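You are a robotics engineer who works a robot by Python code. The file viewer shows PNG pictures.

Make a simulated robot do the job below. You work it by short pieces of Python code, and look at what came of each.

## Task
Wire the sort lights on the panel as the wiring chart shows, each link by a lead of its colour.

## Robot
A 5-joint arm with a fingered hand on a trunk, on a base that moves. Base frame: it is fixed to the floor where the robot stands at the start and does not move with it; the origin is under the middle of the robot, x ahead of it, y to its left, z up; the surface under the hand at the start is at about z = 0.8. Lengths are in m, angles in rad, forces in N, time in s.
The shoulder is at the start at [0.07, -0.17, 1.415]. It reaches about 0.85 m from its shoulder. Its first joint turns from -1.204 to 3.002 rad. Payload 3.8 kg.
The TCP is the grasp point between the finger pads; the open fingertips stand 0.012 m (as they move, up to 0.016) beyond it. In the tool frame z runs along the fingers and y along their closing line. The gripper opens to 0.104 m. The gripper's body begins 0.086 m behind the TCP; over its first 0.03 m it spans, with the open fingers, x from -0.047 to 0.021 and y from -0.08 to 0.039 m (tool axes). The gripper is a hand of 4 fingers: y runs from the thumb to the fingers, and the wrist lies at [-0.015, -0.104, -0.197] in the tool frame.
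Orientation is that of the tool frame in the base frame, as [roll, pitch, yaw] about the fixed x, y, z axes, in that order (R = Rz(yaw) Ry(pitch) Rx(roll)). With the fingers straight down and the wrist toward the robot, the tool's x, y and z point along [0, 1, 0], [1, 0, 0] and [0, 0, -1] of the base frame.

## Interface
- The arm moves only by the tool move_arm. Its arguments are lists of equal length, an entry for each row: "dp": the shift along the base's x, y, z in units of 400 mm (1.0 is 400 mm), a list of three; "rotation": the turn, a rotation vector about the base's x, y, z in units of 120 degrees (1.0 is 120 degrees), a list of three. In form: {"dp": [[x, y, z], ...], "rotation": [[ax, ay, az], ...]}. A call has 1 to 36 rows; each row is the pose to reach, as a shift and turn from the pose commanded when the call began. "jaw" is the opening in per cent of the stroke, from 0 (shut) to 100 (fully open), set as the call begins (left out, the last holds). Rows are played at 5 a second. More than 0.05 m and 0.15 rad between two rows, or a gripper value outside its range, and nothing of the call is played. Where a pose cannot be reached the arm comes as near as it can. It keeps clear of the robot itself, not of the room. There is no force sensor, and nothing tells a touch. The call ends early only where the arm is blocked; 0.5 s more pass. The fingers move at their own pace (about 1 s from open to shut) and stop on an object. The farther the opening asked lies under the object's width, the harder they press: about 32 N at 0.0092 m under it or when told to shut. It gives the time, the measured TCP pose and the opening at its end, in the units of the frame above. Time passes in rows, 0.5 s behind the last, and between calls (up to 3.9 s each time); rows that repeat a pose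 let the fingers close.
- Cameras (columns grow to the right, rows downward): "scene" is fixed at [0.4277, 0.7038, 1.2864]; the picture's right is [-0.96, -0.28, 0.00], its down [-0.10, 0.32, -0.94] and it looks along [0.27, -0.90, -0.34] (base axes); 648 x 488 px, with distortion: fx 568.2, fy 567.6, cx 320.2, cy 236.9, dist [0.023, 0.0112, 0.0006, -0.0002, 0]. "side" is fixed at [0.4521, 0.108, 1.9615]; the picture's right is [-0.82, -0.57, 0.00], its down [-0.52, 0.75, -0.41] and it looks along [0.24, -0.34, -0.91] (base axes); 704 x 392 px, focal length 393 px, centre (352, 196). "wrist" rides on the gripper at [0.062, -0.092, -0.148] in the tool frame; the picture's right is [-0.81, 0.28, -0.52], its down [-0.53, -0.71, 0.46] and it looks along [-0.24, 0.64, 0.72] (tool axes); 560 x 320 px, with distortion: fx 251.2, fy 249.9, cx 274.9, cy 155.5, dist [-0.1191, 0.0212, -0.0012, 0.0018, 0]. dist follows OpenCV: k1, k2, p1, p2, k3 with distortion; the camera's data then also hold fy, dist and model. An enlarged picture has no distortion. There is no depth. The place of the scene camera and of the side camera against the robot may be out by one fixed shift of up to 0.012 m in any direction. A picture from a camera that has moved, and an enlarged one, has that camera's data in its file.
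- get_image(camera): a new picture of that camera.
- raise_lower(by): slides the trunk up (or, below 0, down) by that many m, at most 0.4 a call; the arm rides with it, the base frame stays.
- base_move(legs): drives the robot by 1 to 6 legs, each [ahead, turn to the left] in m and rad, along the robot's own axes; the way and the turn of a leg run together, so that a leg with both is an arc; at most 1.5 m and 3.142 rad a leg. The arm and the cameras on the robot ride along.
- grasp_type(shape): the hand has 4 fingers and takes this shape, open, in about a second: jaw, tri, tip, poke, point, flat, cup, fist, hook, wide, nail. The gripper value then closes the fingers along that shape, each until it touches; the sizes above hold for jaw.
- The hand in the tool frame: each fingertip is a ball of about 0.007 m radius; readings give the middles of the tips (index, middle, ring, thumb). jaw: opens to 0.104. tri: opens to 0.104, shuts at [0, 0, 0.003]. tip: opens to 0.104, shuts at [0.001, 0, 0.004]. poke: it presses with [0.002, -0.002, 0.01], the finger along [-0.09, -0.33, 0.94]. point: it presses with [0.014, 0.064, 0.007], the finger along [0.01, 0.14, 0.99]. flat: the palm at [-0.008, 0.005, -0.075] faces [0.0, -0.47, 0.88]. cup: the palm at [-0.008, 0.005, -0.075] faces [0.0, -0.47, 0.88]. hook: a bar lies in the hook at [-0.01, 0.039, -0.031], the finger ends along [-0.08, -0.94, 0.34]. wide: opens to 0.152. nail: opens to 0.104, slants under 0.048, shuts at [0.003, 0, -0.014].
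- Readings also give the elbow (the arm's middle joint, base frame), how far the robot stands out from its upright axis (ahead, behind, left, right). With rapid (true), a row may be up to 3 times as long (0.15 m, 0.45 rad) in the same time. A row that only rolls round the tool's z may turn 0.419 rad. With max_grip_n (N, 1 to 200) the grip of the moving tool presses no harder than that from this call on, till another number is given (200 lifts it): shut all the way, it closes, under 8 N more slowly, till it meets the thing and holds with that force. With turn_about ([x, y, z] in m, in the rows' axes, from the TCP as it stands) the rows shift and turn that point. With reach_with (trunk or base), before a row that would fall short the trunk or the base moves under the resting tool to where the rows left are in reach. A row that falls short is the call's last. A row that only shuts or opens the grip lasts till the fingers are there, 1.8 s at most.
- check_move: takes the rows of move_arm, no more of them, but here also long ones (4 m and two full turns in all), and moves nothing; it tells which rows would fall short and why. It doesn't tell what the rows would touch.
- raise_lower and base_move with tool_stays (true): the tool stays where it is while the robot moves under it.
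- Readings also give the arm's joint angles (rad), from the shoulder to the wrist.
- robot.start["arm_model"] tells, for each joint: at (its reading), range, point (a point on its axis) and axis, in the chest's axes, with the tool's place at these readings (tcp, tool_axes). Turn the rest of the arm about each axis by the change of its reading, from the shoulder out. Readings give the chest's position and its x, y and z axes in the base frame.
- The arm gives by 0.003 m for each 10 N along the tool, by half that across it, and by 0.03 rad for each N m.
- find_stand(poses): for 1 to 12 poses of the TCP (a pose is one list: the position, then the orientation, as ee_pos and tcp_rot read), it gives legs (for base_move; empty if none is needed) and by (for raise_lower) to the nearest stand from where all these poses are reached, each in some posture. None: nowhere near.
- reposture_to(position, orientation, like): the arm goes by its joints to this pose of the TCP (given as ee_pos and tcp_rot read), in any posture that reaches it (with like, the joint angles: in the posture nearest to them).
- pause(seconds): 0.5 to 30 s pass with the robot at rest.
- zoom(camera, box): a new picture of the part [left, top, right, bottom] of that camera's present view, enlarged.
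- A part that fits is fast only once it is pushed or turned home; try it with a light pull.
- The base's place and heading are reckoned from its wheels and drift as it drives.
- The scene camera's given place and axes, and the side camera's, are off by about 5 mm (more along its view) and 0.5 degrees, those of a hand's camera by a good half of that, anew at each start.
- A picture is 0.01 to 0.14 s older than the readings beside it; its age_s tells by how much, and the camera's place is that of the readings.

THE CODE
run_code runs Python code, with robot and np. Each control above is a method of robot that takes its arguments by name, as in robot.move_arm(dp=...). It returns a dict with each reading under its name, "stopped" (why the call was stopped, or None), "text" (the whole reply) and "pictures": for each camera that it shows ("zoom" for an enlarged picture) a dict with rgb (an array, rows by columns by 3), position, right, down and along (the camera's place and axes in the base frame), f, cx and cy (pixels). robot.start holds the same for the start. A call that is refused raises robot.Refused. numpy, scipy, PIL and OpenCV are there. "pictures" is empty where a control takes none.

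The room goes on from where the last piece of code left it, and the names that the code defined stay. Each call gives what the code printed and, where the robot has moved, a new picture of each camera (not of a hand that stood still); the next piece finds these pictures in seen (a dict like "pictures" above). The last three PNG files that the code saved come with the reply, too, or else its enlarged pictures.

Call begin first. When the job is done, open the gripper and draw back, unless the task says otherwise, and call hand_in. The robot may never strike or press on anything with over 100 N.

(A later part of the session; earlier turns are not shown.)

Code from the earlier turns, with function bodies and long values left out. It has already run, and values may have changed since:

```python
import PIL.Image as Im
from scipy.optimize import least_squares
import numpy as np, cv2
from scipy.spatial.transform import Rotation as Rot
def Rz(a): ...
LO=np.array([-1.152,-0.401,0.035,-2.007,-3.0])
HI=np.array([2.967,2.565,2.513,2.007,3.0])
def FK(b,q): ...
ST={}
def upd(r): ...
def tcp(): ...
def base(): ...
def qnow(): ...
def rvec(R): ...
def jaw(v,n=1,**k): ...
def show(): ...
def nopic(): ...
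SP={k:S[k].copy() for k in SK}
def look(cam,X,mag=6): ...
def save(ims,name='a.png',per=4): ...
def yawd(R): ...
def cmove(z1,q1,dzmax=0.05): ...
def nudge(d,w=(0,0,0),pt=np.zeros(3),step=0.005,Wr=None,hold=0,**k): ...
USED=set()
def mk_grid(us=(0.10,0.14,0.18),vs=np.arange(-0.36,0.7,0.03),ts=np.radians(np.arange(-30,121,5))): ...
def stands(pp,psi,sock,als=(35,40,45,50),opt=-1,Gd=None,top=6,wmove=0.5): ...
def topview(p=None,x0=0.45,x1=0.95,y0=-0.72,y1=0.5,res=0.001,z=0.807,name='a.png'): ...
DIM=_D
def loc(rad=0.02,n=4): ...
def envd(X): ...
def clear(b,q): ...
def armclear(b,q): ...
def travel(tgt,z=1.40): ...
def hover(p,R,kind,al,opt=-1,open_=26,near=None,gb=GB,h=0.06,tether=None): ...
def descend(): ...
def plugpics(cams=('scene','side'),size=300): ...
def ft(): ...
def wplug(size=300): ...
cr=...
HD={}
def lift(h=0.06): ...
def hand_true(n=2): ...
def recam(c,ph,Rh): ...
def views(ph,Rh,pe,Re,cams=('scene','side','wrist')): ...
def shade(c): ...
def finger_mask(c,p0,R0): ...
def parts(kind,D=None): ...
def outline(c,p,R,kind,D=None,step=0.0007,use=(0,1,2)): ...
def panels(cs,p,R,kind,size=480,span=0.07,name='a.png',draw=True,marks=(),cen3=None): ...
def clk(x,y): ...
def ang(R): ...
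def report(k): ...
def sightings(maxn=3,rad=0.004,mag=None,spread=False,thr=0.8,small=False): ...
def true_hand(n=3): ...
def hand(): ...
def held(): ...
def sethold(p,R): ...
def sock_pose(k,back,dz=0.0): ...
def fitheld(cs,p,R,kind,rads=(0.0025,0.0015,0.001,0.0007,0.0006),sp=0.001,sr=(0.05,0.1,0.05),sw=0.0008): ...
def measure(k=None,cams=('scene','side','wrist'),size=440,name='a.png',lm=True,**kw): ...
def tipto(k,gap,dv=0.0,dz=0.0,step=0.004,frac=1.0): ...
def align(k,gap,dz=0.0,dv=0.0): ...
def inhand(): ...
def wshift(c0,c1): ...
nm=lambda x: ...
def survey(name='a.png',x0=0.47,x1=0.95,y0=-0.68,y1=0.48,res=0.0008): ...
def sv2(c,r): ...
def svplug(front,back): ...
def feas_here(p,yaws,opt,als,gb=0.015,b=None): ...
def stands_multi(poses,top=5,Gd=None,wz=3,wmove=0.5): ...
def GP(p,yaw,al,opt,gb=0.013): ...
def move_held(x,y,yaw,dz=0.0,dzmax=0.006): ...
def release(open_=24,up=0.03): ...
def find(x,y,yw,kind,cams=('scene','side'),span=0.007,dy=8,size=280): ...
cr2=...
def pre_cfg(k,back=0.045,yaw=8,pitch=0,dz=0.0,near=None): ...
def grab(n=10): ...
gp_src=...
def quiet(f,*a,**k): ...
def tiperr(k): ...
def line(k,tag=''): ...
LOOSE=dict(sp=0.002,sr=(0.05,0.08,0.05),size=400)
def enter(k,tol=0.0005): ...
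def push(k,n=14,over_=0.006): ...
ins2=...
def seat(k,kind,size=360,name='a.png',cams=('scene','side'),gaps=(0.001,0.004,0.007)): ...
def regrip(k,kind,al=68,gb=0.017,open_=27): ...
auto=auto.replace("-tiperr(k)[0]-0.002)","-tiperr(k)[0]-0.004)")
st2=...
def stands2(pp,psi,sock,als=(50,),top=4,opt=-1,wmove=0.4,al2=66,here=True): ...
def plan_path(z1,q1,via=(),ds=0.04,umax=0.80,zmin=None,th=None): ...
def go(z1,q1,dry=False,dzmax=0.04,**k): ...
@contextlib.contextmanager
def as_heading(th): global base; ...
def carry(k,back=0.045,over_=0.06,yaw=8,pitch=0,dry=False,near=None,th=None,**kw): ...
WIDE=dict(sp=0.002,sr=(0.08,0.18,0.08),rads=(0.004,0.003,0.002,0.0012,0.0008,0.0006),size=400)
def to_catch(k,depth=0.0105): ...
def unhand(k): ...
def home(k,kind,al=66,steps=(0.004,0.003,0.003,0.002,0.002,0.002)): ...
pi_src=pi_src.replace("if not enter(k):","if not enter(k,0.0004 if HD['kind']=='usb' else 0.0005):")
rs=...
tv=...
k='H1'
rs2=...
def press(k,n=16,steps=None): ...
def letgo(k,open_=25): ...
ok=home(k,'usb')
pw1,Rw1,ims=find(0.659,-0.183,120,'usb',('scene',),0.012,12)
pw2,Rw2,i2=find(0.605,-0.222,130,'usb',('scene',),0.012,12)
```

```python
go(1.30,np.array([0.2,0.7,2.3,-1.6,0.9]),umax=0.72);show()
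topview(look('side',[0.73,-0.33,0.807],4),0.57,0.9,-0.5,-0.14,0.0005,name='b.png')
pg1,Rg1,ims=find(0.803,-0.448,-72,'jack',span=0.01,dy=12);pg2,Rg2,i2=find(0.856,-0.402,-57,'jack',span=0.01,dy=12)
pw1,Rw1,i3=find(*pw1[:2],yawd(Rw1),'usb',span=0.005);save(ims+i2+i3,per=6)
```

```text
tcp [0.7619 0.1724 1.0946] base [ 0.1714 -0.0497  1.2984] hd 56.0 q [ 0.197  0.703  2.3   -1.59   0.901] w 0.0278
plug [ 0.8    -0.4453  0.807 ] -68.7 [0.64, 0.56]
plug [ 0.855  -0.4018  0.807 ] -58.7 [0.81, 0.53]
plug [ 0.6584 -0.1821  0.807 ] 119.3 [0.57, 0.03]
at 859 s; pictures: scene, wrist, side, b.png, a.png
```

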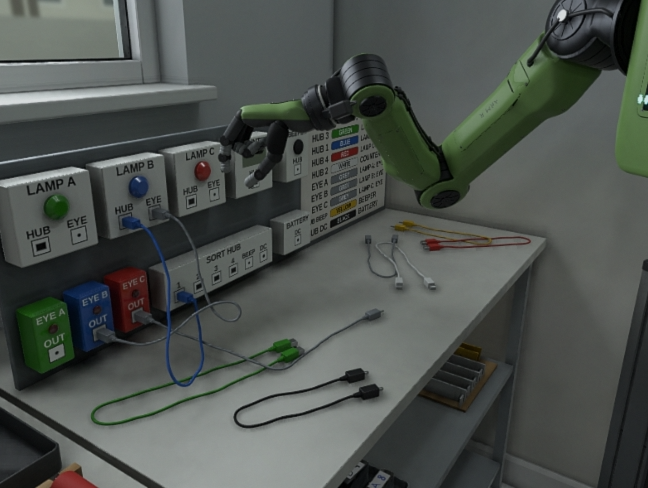

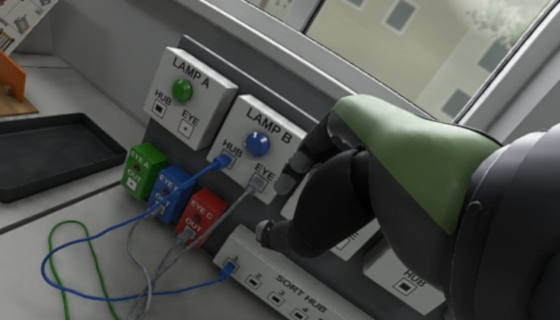

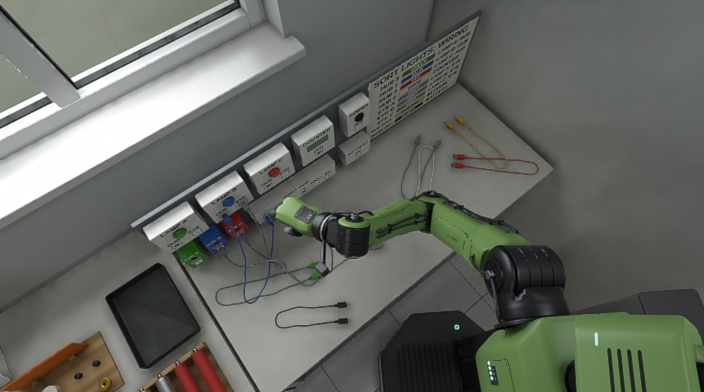

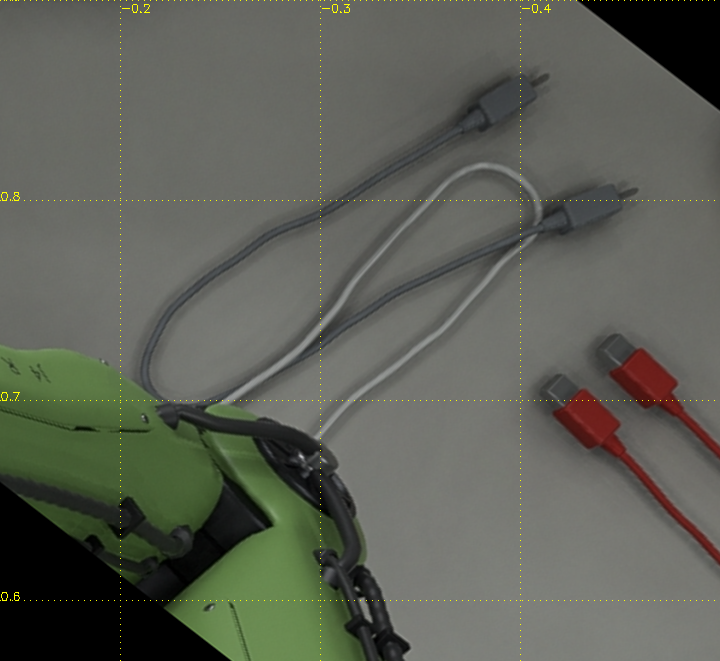

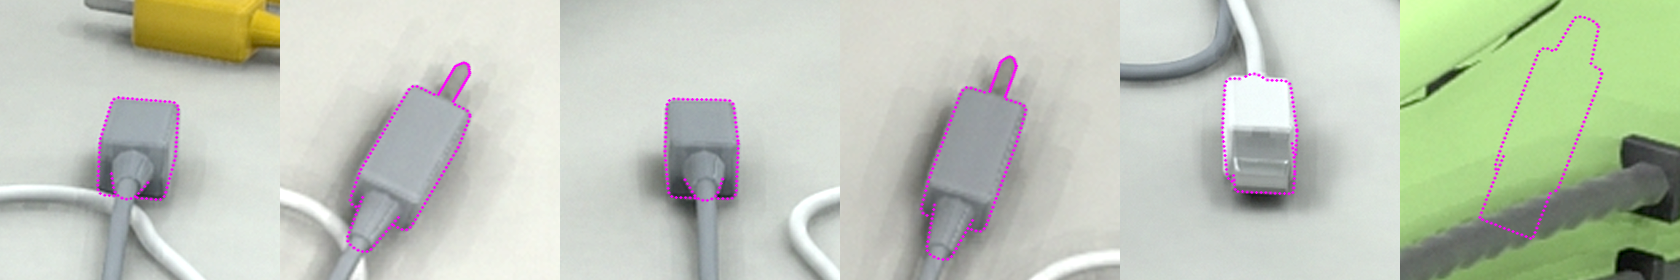

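```python
pk1,Rk1,ims=find(0.5594,0.1396,-122.8,'dc',('scene',),0.003,4);save(ims)
stands2(pk1,np.radians(yawd(Rk1)),'HDC',als=(42,50),top=6);
```

```text
plug [0.5601 0.1393 0.807 ] -122.3 [0.93]
5.02 al 42 at 0.175 -0.12 pick 95 z 1.42 q [ 0.29  0.42  0.68 -1.87  1.65] | plug 40 z 1.04 q [-0.57  2.22  1.8  -0.06  1.18] drift 2.1 | z2 0.94
5.68 al 42 at 0.130 -0.15 pick 95 z 1.37 q [ 0.36  0.52  0.69 -1.94  1.55] | plug 45 z 1.04 q [-0.62  2.2   1.62  0.04  1.21] drift 2.3 | z2 0.95
6.12 al 50 at 0.175 -0.06 pick 95 z 1.44 q [ 0.28  0.42  0.48 -1.77  1.57] | plug 35 z 1.02 q [-0.48  2.13  1.88 -0.12  0.98] drift 2.8 | z2 0.95
6.13 al 42 at 0.130 -0.12 pick 95 z 1.41 q [ 0.35  0.49  0.56 -1.79  1.57] | plug 45 z 1.07 q [-0.63  2.08  1.62  0.03  1.09] drift 3.0 | z2 0.99
6.23 al 50 at 0.175 0.00 pick 90 z 1.44 q [ 0.09  0.39  0.82 -1.89  1.58] | plug 50 z 1.31 q [-0.55  1.16  1.45  0.06  0.14] drift 3.9 | z2 1.42
6.29 al 50 at 0.130 -0.09 pick 95 z 1.40 q [ 0.34  0.51  0.51 -1.85  1.48] | plug 40 z 1.01 q [-0.52  2.13  1.71 -0.04  1.02] drift 2.8 | z2 0.94
at 859 s; pictures: a.png
```

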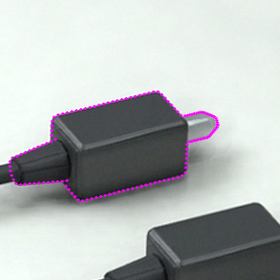

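```python
dv_src=r'''
def cfg_for(X,th=None,yaw=None,wy=0.6,v=None):
    """trunk and joints that hold the plug about level with the TCP at X"""
    b=base();t=b[2] if th is None else np.radians(th);c0=np.r_[b[3],qnow()];y0=np.radians(yawd(held()[1]) if yaw is None else yaw);bv=b[1] if v is None else v
    def f(c):
        B=np.r_[b[0],bv,t,c[0]];p,R,_=FK(B,c[1:]);w=rvec(R@HD['R']@Rz(-y0))
        return np.r_[(p-X)*100,w*[2.5,2.5,wy],(c-c0)*np.array([2,.3,.3,.3,.3,.3]),np.maximum(0,0.25-np.minimum(c[1:]-LO,HI-c[1:]))*6,max(0,0.04-clear(B,c[1:]))*100,max(0,0.6-c[3])*4]
    lo=np.r_[0.96,LO+0.07];hi=np.r_[1.47,HI-0.07];rng=np.random.default_rng(1)
    o=min((least_squares(f,np.clip(c0+(i>0)*rng.normal(size=6)*[.1,.4,.4,.3,.3,.3],lo+1e-3,hi-1e-3),bounds=(lo,hi),max_nfev=60) for i in range(5)),key=lambda o:o.cost)
    c=o.x;p,R,_=FK(np.r_[b[0],bv,t,c[0]],c[1:]);print('cfg',c.round(2),'tcp',p.round(3),ang(R@HD['R']));return c[0],c[1:]
def slide(v,u=0.172):
    """drive along the table, the hand riding along"""
    b=base();d=np.array([u-b[0],v-b[1]]);s=np.sign(d[1]);h=np.arctan2(s*d[1],s*d[0]);dt=float(h-b[2]);assert abs(dt)<0.12,dt
    r=upd(robot.base_move(legs=([[0,dt]] if abs(dt)>0.01 else [])+[[float(s*np.linalg.norm(d)),0]]))
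    if r['stopped']: print('STOPPED',r['stopped'])
    return not r['stopped']
G175=mk_grid(us=(0.172,))
'''
exec(dv_src)
stands(pk1,np.radians(yawd(Rk1)),None,als=(45,50),Gd=G175,top=5,wmove=0.3);stands(None,0,'HDC',als=(46,),Gd=G175,top=4,wmove=0.3);
```

```text
0.29 al 45 stand 0.17 0.36 65 | pick z 1.40 q [-0.68  0.56  1.61 -1.75  1.59]
0.30 al 45 stand 0.17 0.42 60 | pick z 1.39 q [-0.74  0.62  1.6  -1.66  1.57]
0.32 al 45 stand 0.17 0.48 55 | pick z 1.39 q [-0.79  0.68  1.57 -1.54  1.55]
0.36 al 45 stand 0.17 0.54 55 | pick z 1.41 q [-0.81  0.68  1.37 -1.33  1.56]
0.38 al 45 stand 0.17 0.48 45 | pick z 1.33 q [-0.75  0.79  1.83 -1.75  1.43]
1.07 al 46 stand 0.17 -0.33 60 | plug z 1.08 q [-0.77  2.27  1.74 -0.43  1.37] drift 0.8
1.15 al 46 stand 0.17 -0.27 55 | plug z 1.07 q [-0.69  2.21  1.82 -0.4   1.25] drift 1.0
1.33 al 46 stand 0.17 -0.36 70 | plug z 1.14 q [-0.79  1.99  1.7  -0.5   1.21] drift 0.9
1.42 al 46 stand 0.17 -0.21 50 | plug z 1.06 q [-0.62  2.14  1.86 -0.36  1.14] drift 1.3
2.48 al 46 stand 0.17 -0.05 56 (here) | plug z 1.33 q [-0.52  1.08  1.39  0.03  0.12] drift 3.0
at 859 s; pictures: none, as the robot has not moved
```

```python
dv2=r'''
def cfg_near(c0,X,bb,yaw,wy=0.5):
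    y0=np.radians(yaw)
    def f(c):
        B=np.r_[bb,c[0]];p,R,_=FK(B,c[1:]);w=rvec(R@HD['R']@Rz(-y0))
        return np.r_[(p-X)*100,w*[1.5,1.5,wy],(c-c0)*np.array([6,1,1,1,1,1]),np.maximum(0,0.25-np.minimum(c[1:]-LO,HI-c[1:]))*6,max(0,0.04-clear(B,c[1:]))*100,max(0,0.6-c[3])*4]
    lo=np.r_[0.96,LO+0.07];hi=np.r_[1.47,HI-0.07];return least_squares(f,np.clip(c0,lo+1e-3,hi-1e-3),bounds=(lo,hi),max_nfev=40).x
def haul(v1,th1,pts,yaw1,u1=0.172,dry=False):
    """turn along the table, drive to v1, turn to th1; meanwhile the TCP follows pts and the plug turns to yaw1"""
    b=base();d=np.array([u1-b[0],v1-b[1]]);s=np.sign(d[1]);h=np.arctan2(s*d[1],s*d[0]);L=np.linalg.norm(d);steps=[];bb=b[:3].copy()
    for kind,amt in(('t',h-b[2]),('d',s*L),('t',np.radians(th1)-h)):
        n=int(np.ceil(abs(amt)/(0.05 if kind=='t' else 0.04)))
        for i in range(n):
            bb=bb+([0,0,amt/n] if kind=='t' else [amt/n*np.cos(h),amt/n*np.sin(h),0]);steps.append((kind,bb.copy()))
    P=np.array([tcp()[0]]+[np.array(p,float) for p in pts]);S=np.r_[0,np.cumsum(np.linalg.norm(np.diff(P,axis=0),axis=1)+1e-6)];y0=yawd(held()[1]);c=np.r_[b[3],qnow()];out=[];info=[];cl=1
    for i,(kind,bb) in enumerate(steps):
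        f=(i+1)/len(steps);X=np.array([np.interp(f*S[-1],S,P[:,j]) for j in range(3)]);cl=min(cl,clear(np.r_[bb,c[0]],c[1:]));c=cfg_near(c,X,bb,y0+(yaw1-y0)*f);out.append(c)
        p,R,_=FK(np.r_[bb,c[0]],c[1:]);cl=min(cl,clear(np.r_[bb,c[0]],c[1:]));e=Rot.from_matrix(R@HD['R']).as_euler('ZYX',degrees=True);info.append(np.r_[p,e,c,np.linalg.norm(p-X)])
    info=np.array(info)
    if dry or cl<0.025 or info[:,-1].max()>0.03:
        print('clear %.3f miss %.3f'%(cl,info[:,-1].max()));print(np.round(info[::4,:-1],2));print(np.round(info[-1,:-1],2))
        assert dry;return True
    for (kind,bb),c in zip(steps,out):
        b=base();leg=[0,float(bb[2]-b[2])] if kind=='t' else [float((bb[:2]-b[:2])@[np.cos(b[2]),np.sin(b[2])]),0]
        r=upd(robot.base_move(legs=[leg]))
        if r['stopped']: print('STOPPED',r['stopped']);return False
        if not cmove(c[0],c[1:],0.05): return False
    return True
'''
exec(dv2)
travel((0.17,0.39,62))
save(hover(pk1,Rk1,'dc',47,via=[(0.66,0.3,1.05),(0.57,0.17,0.95)]))
```

```text
legs [[-0.08, 0.0], [0.0, 0.509], [0.507, 0.0], [0.0, -0.404]]
loc (7, 7, 0.02) shift [-3.6  1.5  0.1] [-0.14  0.12  0.11]
loc (7, 7, 0.01) shift [ 0.1 -0.   0.1] [-0.14  0.14 -0.  ]
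tcp [0.7471 0.4934 1.0806] base [0.1683 0.3874 1.4004] hd 62.2 q [-0.552  1.304  2.335 -1.552  1.403] w 0.0278
pick cfg 1.387 [-0.6918  0.5937  1.6079 -1.7457  1.5427] [0.023 0.283 0.148 0.1  ]
landmarks (18, 18, 0.03) [-1.1  1.  -0.2]
off [-1.4194  2.1905 -0.0769] [0.92] (array([ 0.8,  2.1, -0.7]), array([-0.05,  0.  ,  0.05]))
at 895 s; pictures: scene, wrist, side, a.png
```

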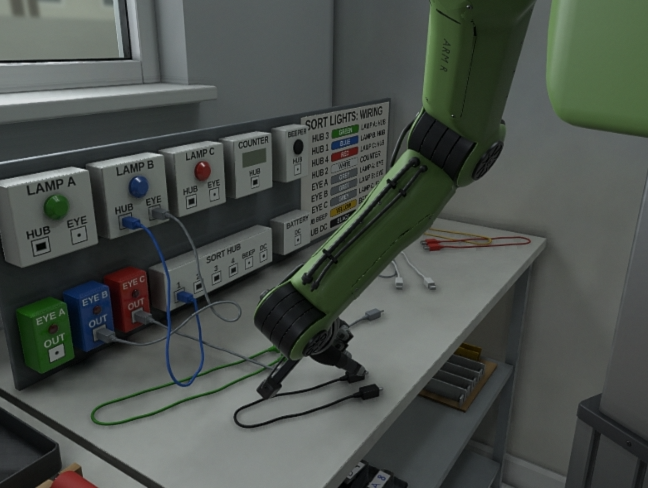

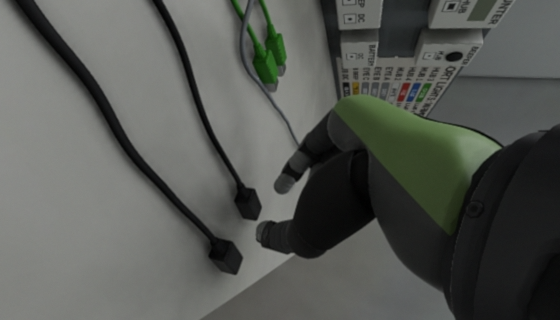

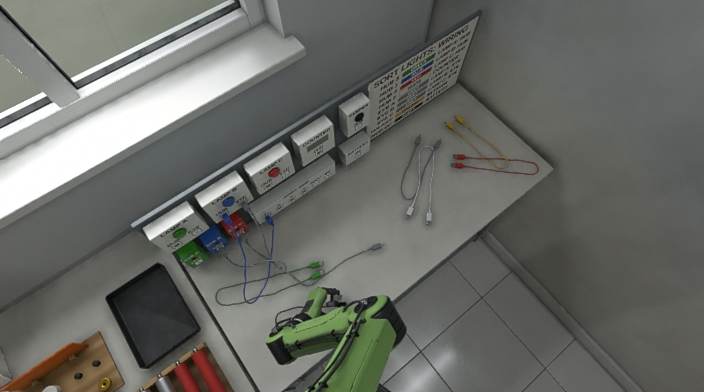

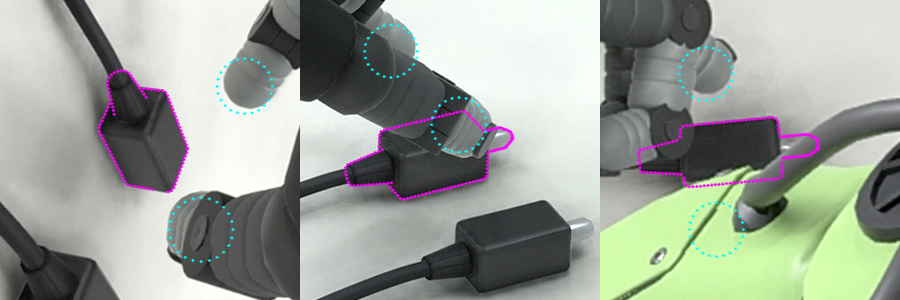

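```python
show()
import inspect
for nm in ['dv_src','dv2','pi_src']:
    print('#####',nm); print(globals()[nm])
```

```text
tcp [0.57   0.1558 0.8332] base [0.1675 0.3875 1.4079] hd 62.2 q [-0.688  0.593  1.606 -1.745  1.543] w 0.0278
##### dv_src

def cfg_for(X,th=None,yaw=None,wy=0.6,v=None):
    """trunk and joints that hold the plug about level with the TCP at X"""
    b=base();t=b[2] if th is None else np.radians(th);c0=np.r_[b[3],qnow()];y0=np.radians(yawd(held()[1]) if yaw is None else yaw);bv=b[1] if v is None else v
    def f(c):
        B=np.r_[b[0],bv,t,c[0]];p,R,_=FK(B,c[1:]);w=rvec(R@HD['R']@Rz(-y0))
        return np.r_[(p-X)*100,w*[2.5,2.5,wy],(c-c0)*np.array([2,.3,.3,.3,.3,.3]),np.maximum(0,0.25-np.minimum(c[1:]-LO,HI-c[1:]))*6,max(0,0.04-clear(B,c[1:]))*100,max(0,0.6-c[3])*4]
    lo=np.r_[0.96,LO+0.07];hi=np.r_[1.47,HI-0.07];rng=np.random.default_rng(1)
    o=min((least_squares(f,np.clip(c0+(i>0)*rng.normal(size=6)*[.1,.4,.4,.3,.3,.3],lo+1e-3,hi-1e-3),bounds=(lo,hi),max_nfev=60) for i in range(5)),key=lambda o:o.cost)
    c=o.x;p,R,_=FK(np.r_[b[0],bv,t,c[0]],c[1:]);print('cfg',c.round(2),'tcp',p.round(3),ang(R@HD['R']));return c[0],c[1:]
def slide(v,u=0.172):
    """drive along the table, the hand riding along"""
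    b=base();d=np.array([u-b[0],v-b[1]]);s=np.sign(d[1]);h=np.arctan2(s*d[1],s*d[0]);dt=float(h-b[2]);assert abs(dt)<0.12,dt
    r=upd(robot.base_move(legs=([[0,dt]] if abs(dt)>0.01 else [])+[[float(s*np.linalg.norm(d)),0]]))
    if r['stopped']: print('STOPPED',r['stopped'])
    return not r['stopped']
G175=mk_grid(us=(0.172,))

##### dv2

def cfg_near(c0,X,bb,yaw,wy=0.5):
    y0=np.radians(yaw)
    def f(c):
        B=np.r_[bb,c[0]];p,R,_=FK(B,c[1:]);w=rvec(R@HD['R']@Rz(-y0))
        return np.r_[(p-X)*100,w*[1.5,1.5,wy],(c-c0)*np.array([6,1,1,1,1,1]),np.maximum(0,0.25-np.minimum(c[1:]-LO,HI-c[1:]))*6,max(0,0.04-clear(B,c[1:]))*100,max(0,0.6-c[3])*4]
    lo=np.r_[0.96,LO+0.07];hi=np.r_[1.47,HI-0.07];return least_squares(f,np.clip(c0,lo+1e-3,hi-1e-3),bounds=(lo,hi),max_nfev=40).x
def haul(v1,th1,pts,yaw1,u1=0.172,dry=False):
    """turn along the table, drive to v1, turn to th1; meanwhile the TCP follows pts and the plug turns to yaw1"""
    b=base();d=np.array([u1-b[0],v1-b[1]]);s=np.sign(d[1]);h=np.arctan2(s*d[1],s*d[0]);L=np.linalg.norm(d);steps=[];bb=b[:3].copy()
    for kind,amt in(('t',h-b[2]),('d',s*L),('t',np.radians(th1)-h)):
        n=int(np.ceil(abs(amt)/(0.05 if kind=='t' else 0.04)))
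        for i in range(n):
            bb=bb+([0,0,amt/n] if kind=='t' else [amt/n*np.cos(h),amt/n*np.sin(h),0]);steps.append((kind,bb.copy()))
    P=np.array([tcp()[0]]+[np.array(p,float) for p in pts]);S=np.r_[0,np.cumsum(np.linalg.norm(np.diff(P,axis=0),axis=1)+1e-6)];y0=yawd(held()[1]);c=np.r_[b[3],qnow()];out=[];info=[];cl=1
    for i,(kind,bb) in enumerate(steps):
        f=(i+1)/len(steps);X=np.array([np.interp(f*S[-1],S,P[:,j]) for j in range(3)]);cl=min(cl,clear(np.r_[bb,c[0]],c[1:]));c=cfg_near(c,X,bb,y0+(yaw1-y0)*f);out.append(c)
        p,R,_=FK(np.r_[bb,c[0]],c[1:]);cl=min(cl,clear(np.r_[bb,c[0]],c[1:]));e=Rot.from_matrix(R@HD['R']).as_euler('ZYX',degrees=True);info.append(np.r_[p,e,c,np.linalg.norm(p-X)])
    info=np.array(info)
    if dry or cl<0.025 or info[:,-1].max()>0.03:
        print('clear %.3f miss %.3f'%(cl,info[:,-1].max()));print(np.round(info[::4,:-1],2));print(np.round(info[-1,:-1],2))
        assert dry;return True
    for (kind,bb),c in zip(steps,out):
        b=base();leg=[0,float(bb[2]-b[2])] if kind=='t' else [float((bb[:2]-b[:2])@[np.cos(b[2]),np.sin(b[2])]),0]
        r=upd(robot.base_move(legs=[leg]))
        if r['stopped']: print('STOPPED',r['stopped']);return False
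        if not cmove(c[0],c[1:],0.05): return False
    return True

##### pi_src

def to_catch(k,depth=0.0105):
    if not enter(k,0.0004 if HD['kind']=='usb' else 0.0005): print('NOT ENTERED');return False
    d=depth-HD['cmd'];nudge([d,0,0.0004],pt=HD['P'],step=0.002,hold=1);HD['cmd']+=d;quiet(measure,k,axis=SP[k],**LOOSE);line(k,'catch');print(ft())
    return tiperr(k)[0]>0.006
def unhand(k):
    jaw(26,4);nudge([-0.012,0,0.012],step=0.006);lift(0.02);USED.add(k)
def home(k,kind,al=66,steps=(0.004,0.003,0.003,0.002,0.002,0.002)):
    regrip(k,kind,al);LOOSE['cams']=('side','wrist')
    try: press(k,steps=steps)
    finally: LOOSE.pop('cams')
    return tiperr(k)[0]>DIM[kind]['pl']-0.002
at 895 s; pictures: none, as the robot has not moved
```

```python
s=open('lib_all.py').read()
import re
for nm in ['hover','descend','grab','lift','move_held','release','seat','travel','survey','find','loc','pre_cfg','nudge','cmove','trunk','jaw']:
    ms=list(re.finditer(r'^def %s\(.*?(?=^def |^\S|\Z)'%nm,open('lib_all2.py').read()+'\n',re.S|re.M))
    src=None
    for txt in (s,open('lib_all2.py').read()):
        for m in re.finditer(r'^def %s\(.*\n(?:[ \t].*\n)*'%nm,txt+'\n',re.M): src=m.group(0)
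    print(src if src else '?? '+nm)
print(DIM)
from PIL import Image
for c in ('scene','side'):
    Image.fromarray(robot.get_image(camera=c)['pictures'][c]['rgb']).save(c+'.png')
```

```text
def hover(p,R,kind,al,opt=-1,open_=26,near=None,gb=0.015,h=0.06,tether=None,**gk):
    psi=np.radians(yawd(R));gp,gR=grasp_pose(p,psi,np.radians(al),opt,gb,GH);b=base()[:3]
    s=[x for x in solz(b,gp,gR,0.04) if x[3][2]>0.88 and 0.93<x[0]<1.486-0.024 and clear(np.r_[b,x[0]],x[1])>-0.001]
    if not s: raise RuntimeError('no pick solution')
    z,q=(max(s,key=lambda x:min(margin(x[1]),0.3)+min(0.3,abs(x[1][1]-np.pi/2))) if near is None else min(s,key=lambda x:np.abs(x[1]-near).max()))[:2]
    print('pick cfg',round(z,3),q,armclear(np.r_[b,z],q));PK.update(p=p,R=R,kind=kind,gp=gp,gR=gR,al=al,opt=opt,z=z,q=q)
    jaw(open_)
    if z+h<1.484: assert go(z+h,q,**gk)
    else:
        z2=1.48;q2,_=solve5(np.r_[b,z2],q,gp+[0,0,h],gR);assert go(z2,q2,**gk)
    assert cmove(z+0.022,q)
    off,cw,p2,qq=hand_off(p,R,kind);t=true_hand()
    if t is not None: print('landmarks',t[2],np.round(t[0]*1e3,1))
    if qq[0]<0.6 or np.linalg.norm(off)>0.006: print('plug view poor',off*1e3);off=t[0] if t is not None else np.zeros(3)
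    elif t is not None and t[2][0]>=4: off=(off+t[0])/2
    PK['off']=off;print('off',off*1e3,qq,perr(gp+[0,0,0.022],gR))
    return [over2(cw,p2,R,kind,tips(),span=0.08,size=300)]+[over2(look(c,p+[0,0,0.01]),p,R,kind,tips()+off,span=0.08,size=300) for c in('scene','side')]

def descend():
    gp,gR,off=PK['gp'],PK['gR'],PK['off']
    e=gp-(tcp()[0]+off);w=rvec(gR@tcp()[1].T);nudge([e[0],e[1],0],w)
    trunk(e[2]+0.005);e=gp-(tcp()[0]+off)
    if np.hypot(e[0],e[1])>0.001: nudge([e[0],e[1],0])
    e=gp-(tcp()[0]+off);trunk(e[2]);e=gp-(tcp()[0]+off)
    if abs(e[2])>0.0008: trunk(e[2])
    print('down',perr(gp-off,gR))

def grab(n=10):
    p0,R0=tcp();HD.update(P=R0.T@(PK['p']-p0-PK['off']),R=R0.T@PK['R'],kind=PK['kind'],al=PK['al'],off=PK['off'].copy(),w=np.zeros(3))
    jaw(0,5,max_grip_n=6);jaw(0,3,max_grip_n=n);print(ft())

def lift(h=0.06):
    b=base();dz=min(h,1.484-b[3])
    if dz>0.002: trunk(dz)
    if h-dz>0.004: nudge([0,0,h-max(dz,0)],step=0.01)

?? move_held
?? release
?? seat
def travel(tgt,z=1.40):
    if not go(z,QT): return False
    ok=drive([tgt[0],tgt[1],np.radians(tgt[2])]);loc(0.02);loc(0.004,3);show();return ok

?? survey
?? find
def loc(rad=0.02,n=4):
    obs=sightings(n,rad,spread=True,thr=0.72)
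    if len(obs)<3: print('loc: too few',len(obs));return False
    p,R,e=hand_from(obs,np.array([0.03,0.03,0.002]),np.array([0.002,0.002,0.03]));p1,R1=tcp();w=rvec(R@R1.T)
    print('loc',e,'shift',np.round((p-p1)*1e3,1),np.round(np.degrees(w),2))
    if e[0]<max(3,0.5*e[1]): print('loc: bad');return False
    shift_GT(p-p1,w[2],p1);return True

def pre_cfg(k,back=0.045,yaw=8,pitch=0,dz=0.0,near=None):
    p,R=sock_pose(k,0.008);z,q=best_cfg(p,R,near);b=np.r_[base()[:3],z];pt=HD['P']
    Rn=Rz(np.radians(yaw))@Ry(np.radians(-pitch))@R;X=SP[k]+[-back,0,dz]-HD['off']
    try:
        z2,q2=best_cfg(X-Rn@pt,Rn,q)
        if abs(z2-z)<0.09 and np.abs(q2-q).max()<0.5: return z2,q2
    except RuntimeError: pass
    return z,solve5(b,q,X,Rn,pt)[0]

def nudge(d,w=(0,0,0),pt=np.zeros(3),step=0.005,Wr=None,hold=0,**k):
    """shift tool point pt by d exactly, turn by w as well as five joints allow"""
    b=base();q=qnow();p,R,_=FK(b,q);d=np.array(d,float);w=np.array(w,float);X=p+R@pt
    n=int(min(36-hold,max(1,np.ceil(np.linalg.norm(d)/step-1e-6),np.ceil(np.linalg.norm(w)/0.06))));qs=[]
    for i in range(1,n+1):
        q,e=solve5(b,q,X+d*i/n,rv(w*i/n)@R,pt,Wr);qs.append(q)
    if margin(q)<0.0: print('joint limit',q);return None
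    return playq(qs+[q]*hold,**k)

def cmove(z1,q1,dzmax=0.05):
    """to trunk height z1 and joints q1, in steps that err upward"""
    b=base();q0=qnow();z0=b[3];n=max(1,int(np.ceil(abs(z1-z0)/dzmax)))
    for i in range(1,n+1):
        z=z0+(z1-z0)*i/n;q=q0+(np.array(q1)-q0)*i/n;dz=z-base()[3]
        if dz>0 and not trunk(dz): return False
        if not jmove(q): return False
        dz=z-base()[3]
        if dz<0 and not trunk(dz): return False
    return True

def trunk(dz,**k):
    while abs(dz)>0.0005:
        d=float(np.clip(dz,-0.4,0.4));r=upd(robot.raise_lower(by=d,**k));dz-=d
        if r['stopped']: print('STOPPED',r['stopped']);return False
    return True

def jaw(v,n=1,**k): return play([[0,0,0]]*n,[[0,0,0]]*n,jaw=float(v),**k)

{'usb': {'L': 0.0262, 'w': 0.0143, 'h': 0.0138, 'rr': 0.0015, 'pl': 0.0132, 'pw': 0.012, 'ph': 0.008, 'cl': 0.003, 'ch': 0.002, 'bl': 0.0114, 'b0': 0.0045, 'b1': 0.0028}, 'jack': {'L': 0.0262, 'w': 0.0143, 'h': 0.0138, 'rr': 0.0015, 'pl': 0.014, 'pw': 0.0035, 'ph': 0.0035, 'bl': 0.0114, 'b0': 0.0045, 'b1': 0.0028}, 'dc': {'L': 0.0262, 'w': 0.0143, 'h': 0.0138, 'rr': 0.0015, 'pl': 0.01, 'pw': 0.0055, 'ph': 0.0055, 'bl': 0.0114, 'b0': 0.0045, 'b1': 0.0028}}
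at 895 s; pictures: scene.png, side.png
```

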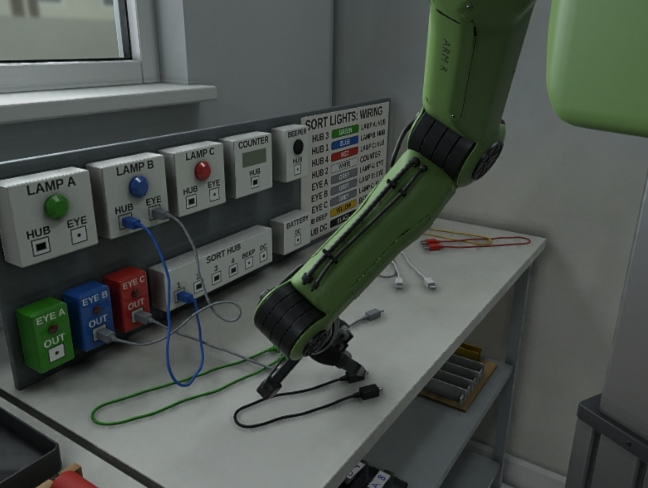

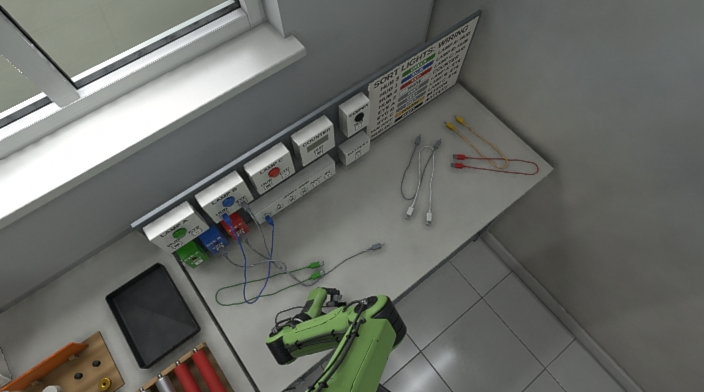

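```python
descend();grab(10);lift(0.07);show();print(inhand() if True else '')
print(haul(-0.31,59,[(0.62,0.1,0.93),(0.76,-0.02,0.93)],0,dry=True))
```

```text
down (array([ 0.5, -0.9, -1.4]), array([-0.21, -0.36, -0.05]))
w 8.4 index [ 1.3 10.1  4.5] thumb [ -0.2 -15.    2.8]
tcp [0.5704 0.1519 0.8809] base [0.1689 0.3865 1.4567] hd 62.2 q [-0.693  0.597  1.607 -1.747  1.548] w 0.008
P [-8.7 -1.  14.5]  yaw 0.1 nose-up 0.0 roll -0.4
clear 0.073 miss 0.000
[[   0.57    0.15    0.88 -119.71   -1.46    0.53    1.46   -0.74    0.6     1.59   -1.72    1.56]
 [   0.59    0.13    0.9  -110.83   -4.85    2.48    1.47   -0.91    0.58    1.53   -1.6     1.67]
 [   0.61    0.11    0.92 -110.26  -15.14    9.88    1.47   -0.93    0.49    1.33   -1.64    1.71]
 [   0.62    0.1     0.93 -101.11  -12.08    6.44    1.47   -0.93    0.56    1.56   -1.77    1.67]
 [   0.64    0.08    0.93  -86.11    0.68   -0.89    1.47   -0.88    0.69    1.8    -1.71    1.58]
 [   0.66    0.06    0.93  -72.16    5.26   -3.27    1.44   -0.69    0.8     1.9    -1.76    1.34]
 [   0.69    0.04    0.93  -51.78    7.73   -3.21    1.38   -0.48    0.91    1.98   -1.71    1.01]
 [   0.71    0.03    0.93  -25.81    6.29   -0.32    1.31   -0.33    1.      2.04   -1.48    0.62]
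 [   0.73    0.01    0.93  -10.39    2.94    3.26    1.26   -0.22    0.95    2.13   -1.25    0.25]
 [   0.75   -0.01    0.93   -6.15   -0.52    7.06    1.24   -0.02    0.65    2.09   -1.1    -0.21]]
[ 0.76 -0.02  0.93 -7.57 -0.47  5.46  1.25  0.1   0.46  2.02 -1.13 -0.45]
True
at 902 s; pictures: scene, wrist, side
```

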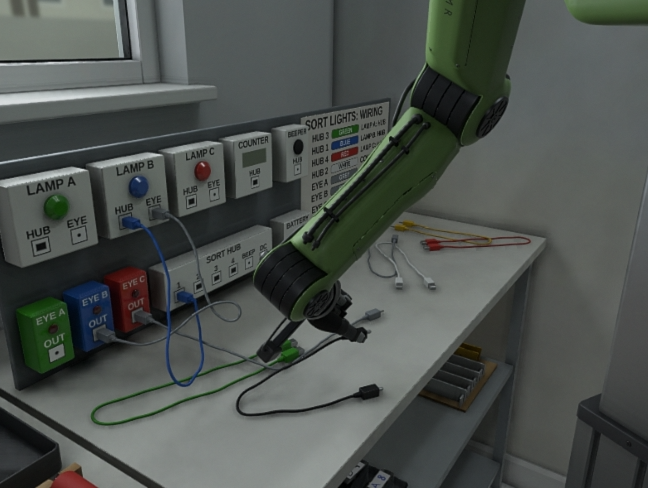

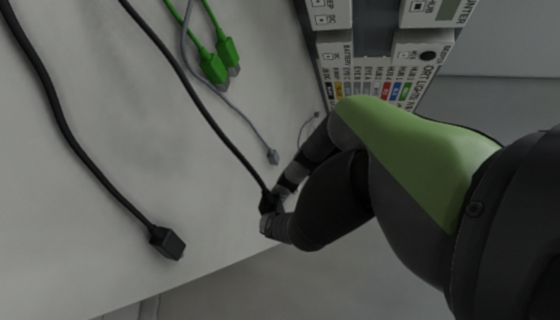

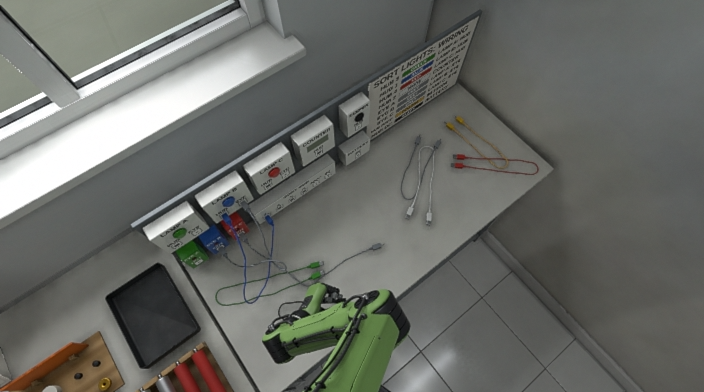

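```python
ok=haul(-0.31,59,[(0.62,0.1,0.93),(0.76,-0.02,0.93)],0);print(ok);show();print(ft())
if loc(0.02): loc(0.005,3)
HD['off']=np.zeros(3);show()
```

```text
True
tcp [ 0.759  -0.0213  0.9277] base [ 0.1716 -0.3097  1.2462] hd 59.0 q [ 0.105  0.463  2.023 -1.131 -0.454] w 0.0084
w 8.4 index [ 0.6 10.5  3.8] thumb [  0.3 -15.5   3. ]
loc (12, 12, 0.05) shift [ 2.6 -1.1 -0.1] [-0.14 -0.18 -0.22]
loc (10, 10, 0.05) shift [ 0.1 -0.  -0.1] [-0.14 -0.18  0.01]
tcp [ 0.7617 -0.0224  0.9277] base [ 0.1732 -0.3086  1.2462] hd 58.7 q [ 0.105  0.463  2.023 -1.131 -0.454] w 0.0084
at 1007 s; pictures: scene, wrist, side, 1816_zoom.png, 1817_zoom.png, 1818_zoom.png
```

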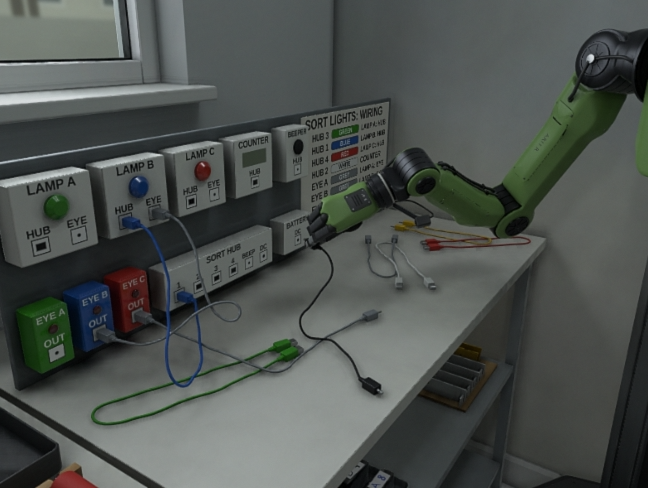

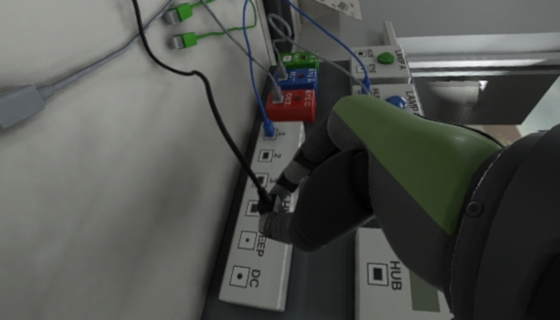

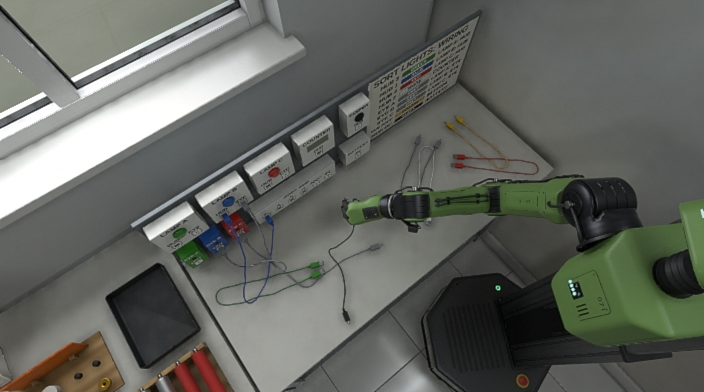

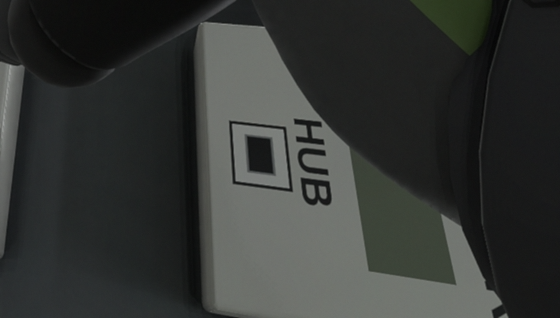

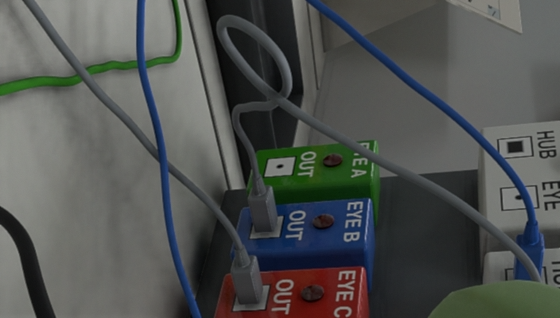

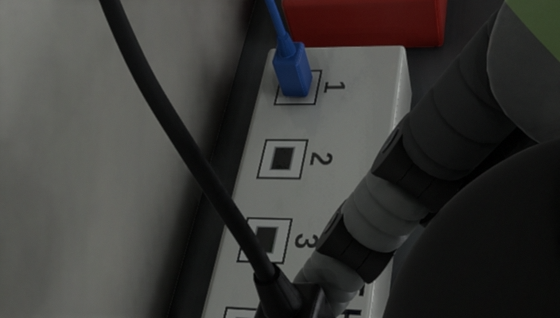

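```python
k='HDC';carry(k,back=0.045,over_=0.03,yaw=6,pitch=4,dry=True)
carry(k,back=0.045,over_=0.03,yaw=6,pitch=4);show();print(armclear(base(),qnow()));r=measure(k,**WIDE);nopic()
```

```text
pre 1.056 [-0.6039  2.1121  1.9605 -0.5392  1.08  ]
clear 0.049
[[ 0.77  0.78  0.79  0.8   0.81  0.82  0.83  0.84  0.85]
 [-0.03 -0.03 -0.03 -0.04 -0.04 -0.04 -0.05 -0.05 -0.05]
 [ 0.92  0.92  0.92  0.91  0.91  0.9   0.9   0.89  0.89]]
lean [47, 48, 49, 51, 53, 54, 58, 55, 50]
pre 1.056 [-0.6039  2.1121  1.9605 -0.5392  1.08  ]
tcp [ 0.8449 -0.053   0.8585] base [ 0.1725 -0.3078  1.0546] hd 58.7 q [-0.604  2.117  1.962 -0.545  1.091] w 0.0083
[0.059 0.215 0.138 0.132]
moved in hand [ 1.5 -1.1  0.9] [-3.1 -9.3 -3.2] ['100/123(pin 42)', '68/80(pin 56)', '66/87(pin 0)'] wrist off [-1.1 -0.1  0.1]
tip-socket (u,v,z) mm [-35.1   0.1   2.5] face [-44.9  -0.4   0.3] yaw 2.9 nose-up 12.9 roll -3.6
at 1027 s; pictures: scene, wrist, side, a.png, n.png
```

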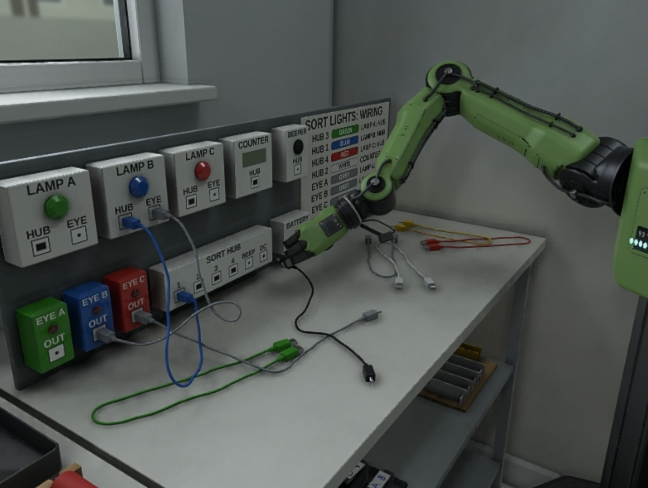

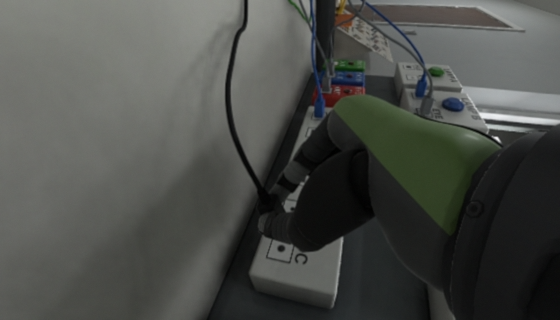

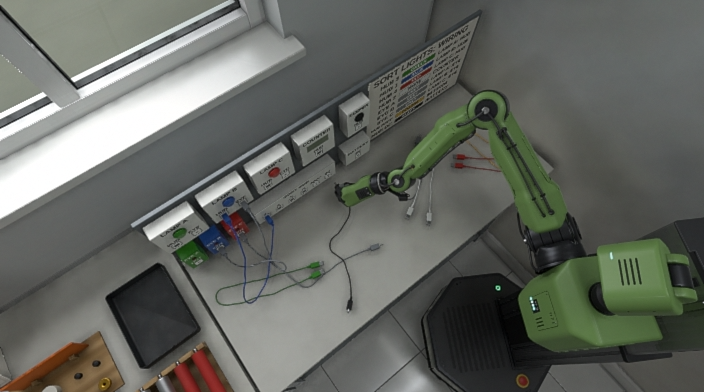

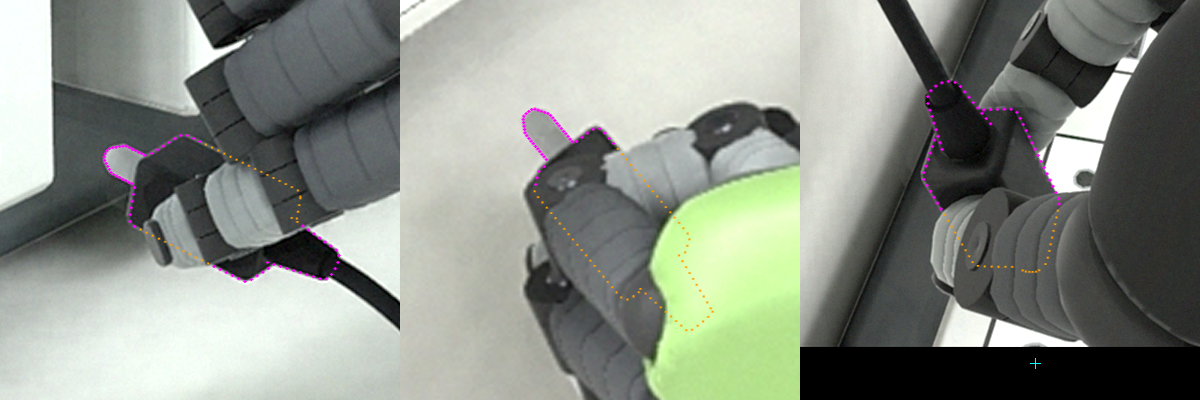

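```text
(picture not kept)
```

```python
ok=enter(k,0.0005);print(ok,ft());print(armclear(base(),qnow()));nopic()
```

```text
aligned tip [-5.9  0.6 -0.9] face -15.9 yaw 0.2 nose-up 0.8 roll 0.3 | [-0.1 -0.1  0.1] [ 0.1 -0.3  0.1] ['75/100(pin 13)', '0/0(pin 0)', '69/88(pin 0)']  LM
near tip [-3.5 -0.4  0.3] face -13.5 yaw -0.3 nose-up 0.5 roll 0.7 | [ 0.  -0.1  0.1] [ 0.  -0.3 -0.3] ['74/110(pin 19)', '0/0(pin 0)', '67/88(pin 0)']  LM
entered tip [ 2.3  0.2 -0.7] face -7.7 yaw -1.0 nose-up -2.3 roll -0.8 | [-0.8 -0.4 -0.9] [-0.5  2.  -1.2] ['51/76(pin 0)', '0/0(pin 0)', '77/88(pin 0)']  LM
True w 8.3 index [ 0.6 10.5  3.8] thumb [  0.8 -15.2   3.1]
[0.009 0.217 0.085 0.057]
at 1033 s; pictures: scene, wrist, side, a.png, n.png
```

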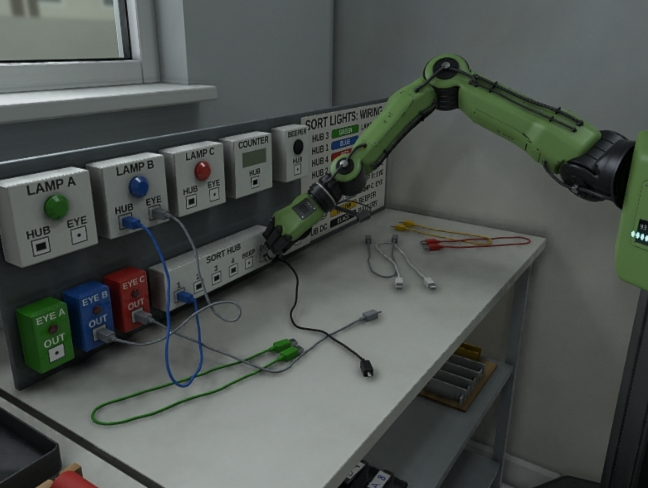

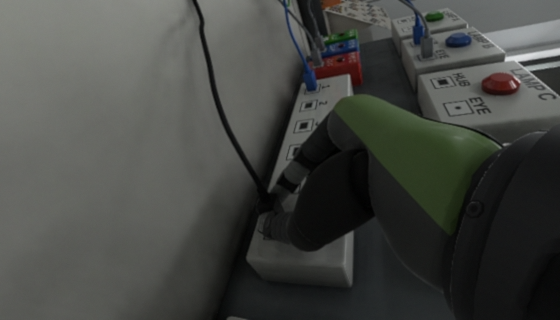

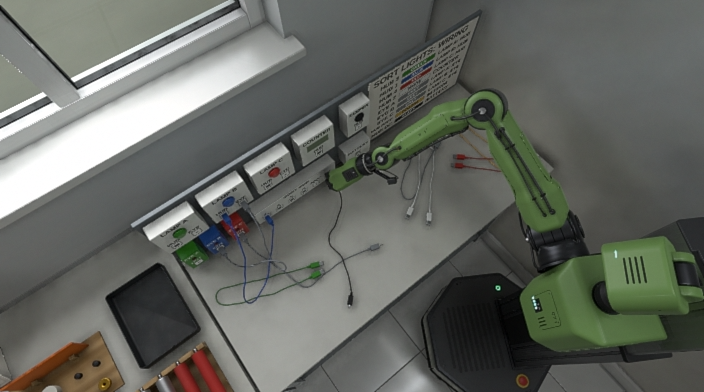

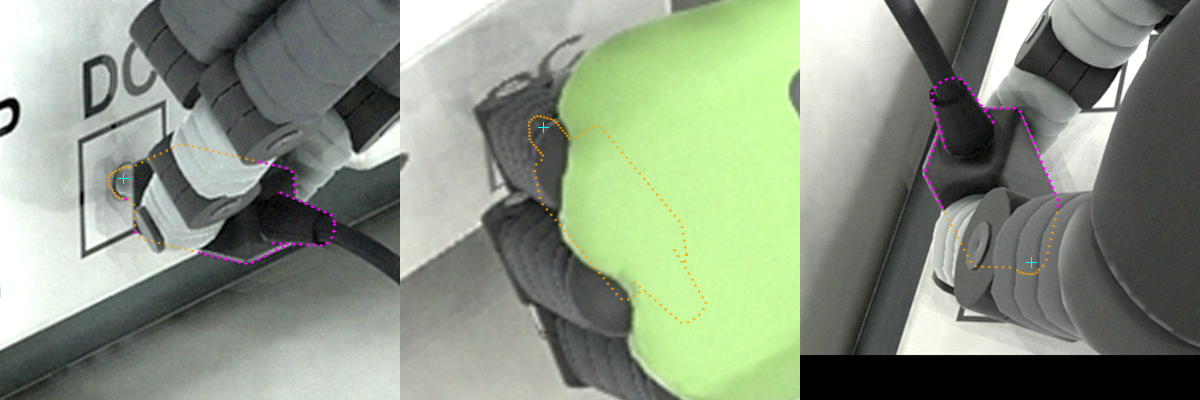

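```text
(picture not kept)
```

```python
for i in range(2):
    d=0.002;nudge([d,0,0.0003],pt=HD['P'],step=0.002,hold=1);HD['cmd']+=d;quiet(measure,k,axis=SP[k],**LOOSE);line(k,'cmd %.1f'%(HD['cmd']*1e3));print(ft())
print(armclear(base(),qnow()));nopic()
```

```text
cmd 7.0 tip [ 3.  -0.1 -0.4] face -7.0 yaw -1.7 nose-up -2.3 roll -1.5 | [-0.6 -0.4  0.1] [-0.5 -0.  -0.8] ['48/76(pin 0)', '0/0(pin 0)', '76/90(pin 0)']  LM
w 8.3 index [ 0.6 10.5  3.8] thumb [  2.2 -14.9   3.1]
cmd 9.0 tip [ 3.9 -0.3 -0.1] face -6.1 yaw -3.6 nose-up -0.6 roll -2.0 | [-0.2 -0.3  0.6] [-0.7 -1.8 -1.8] ['42/74(pin 0)', '0/0(pin 0)', '80/89(pin 0)']  LM
w 9.3 index [ 0.6 10.5  3.8] thumb [  2.5 -14.1   2.7]
[0.007 0.218 0.084 0.054]
at 1035 s; pictures: scene, wrist, side, a.png, n.png
```

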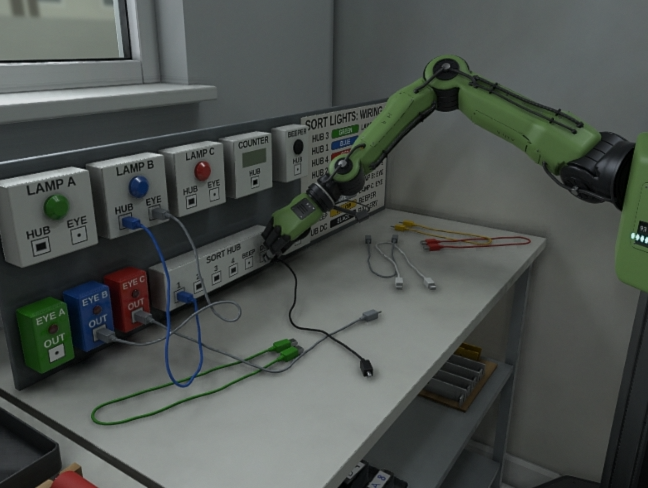

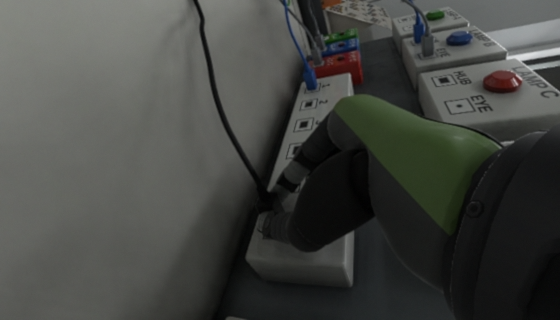

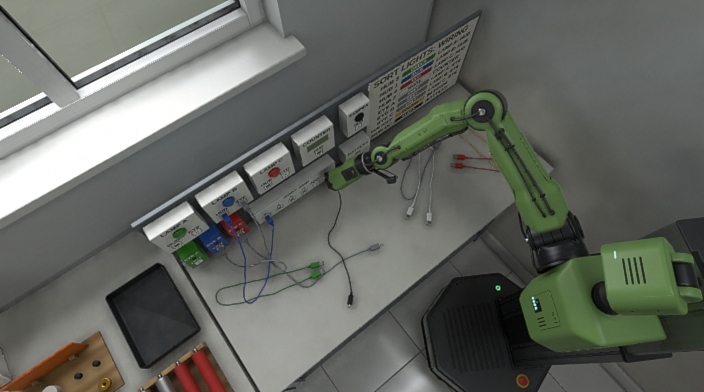

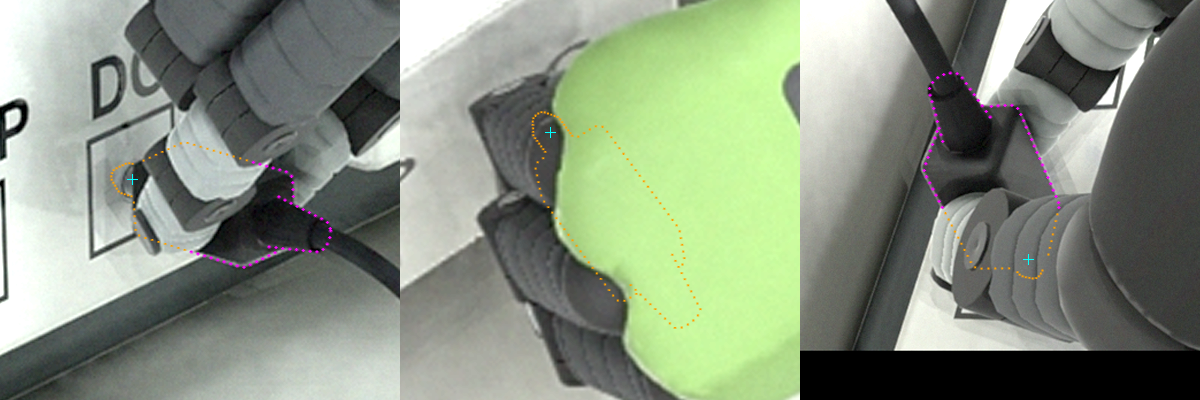

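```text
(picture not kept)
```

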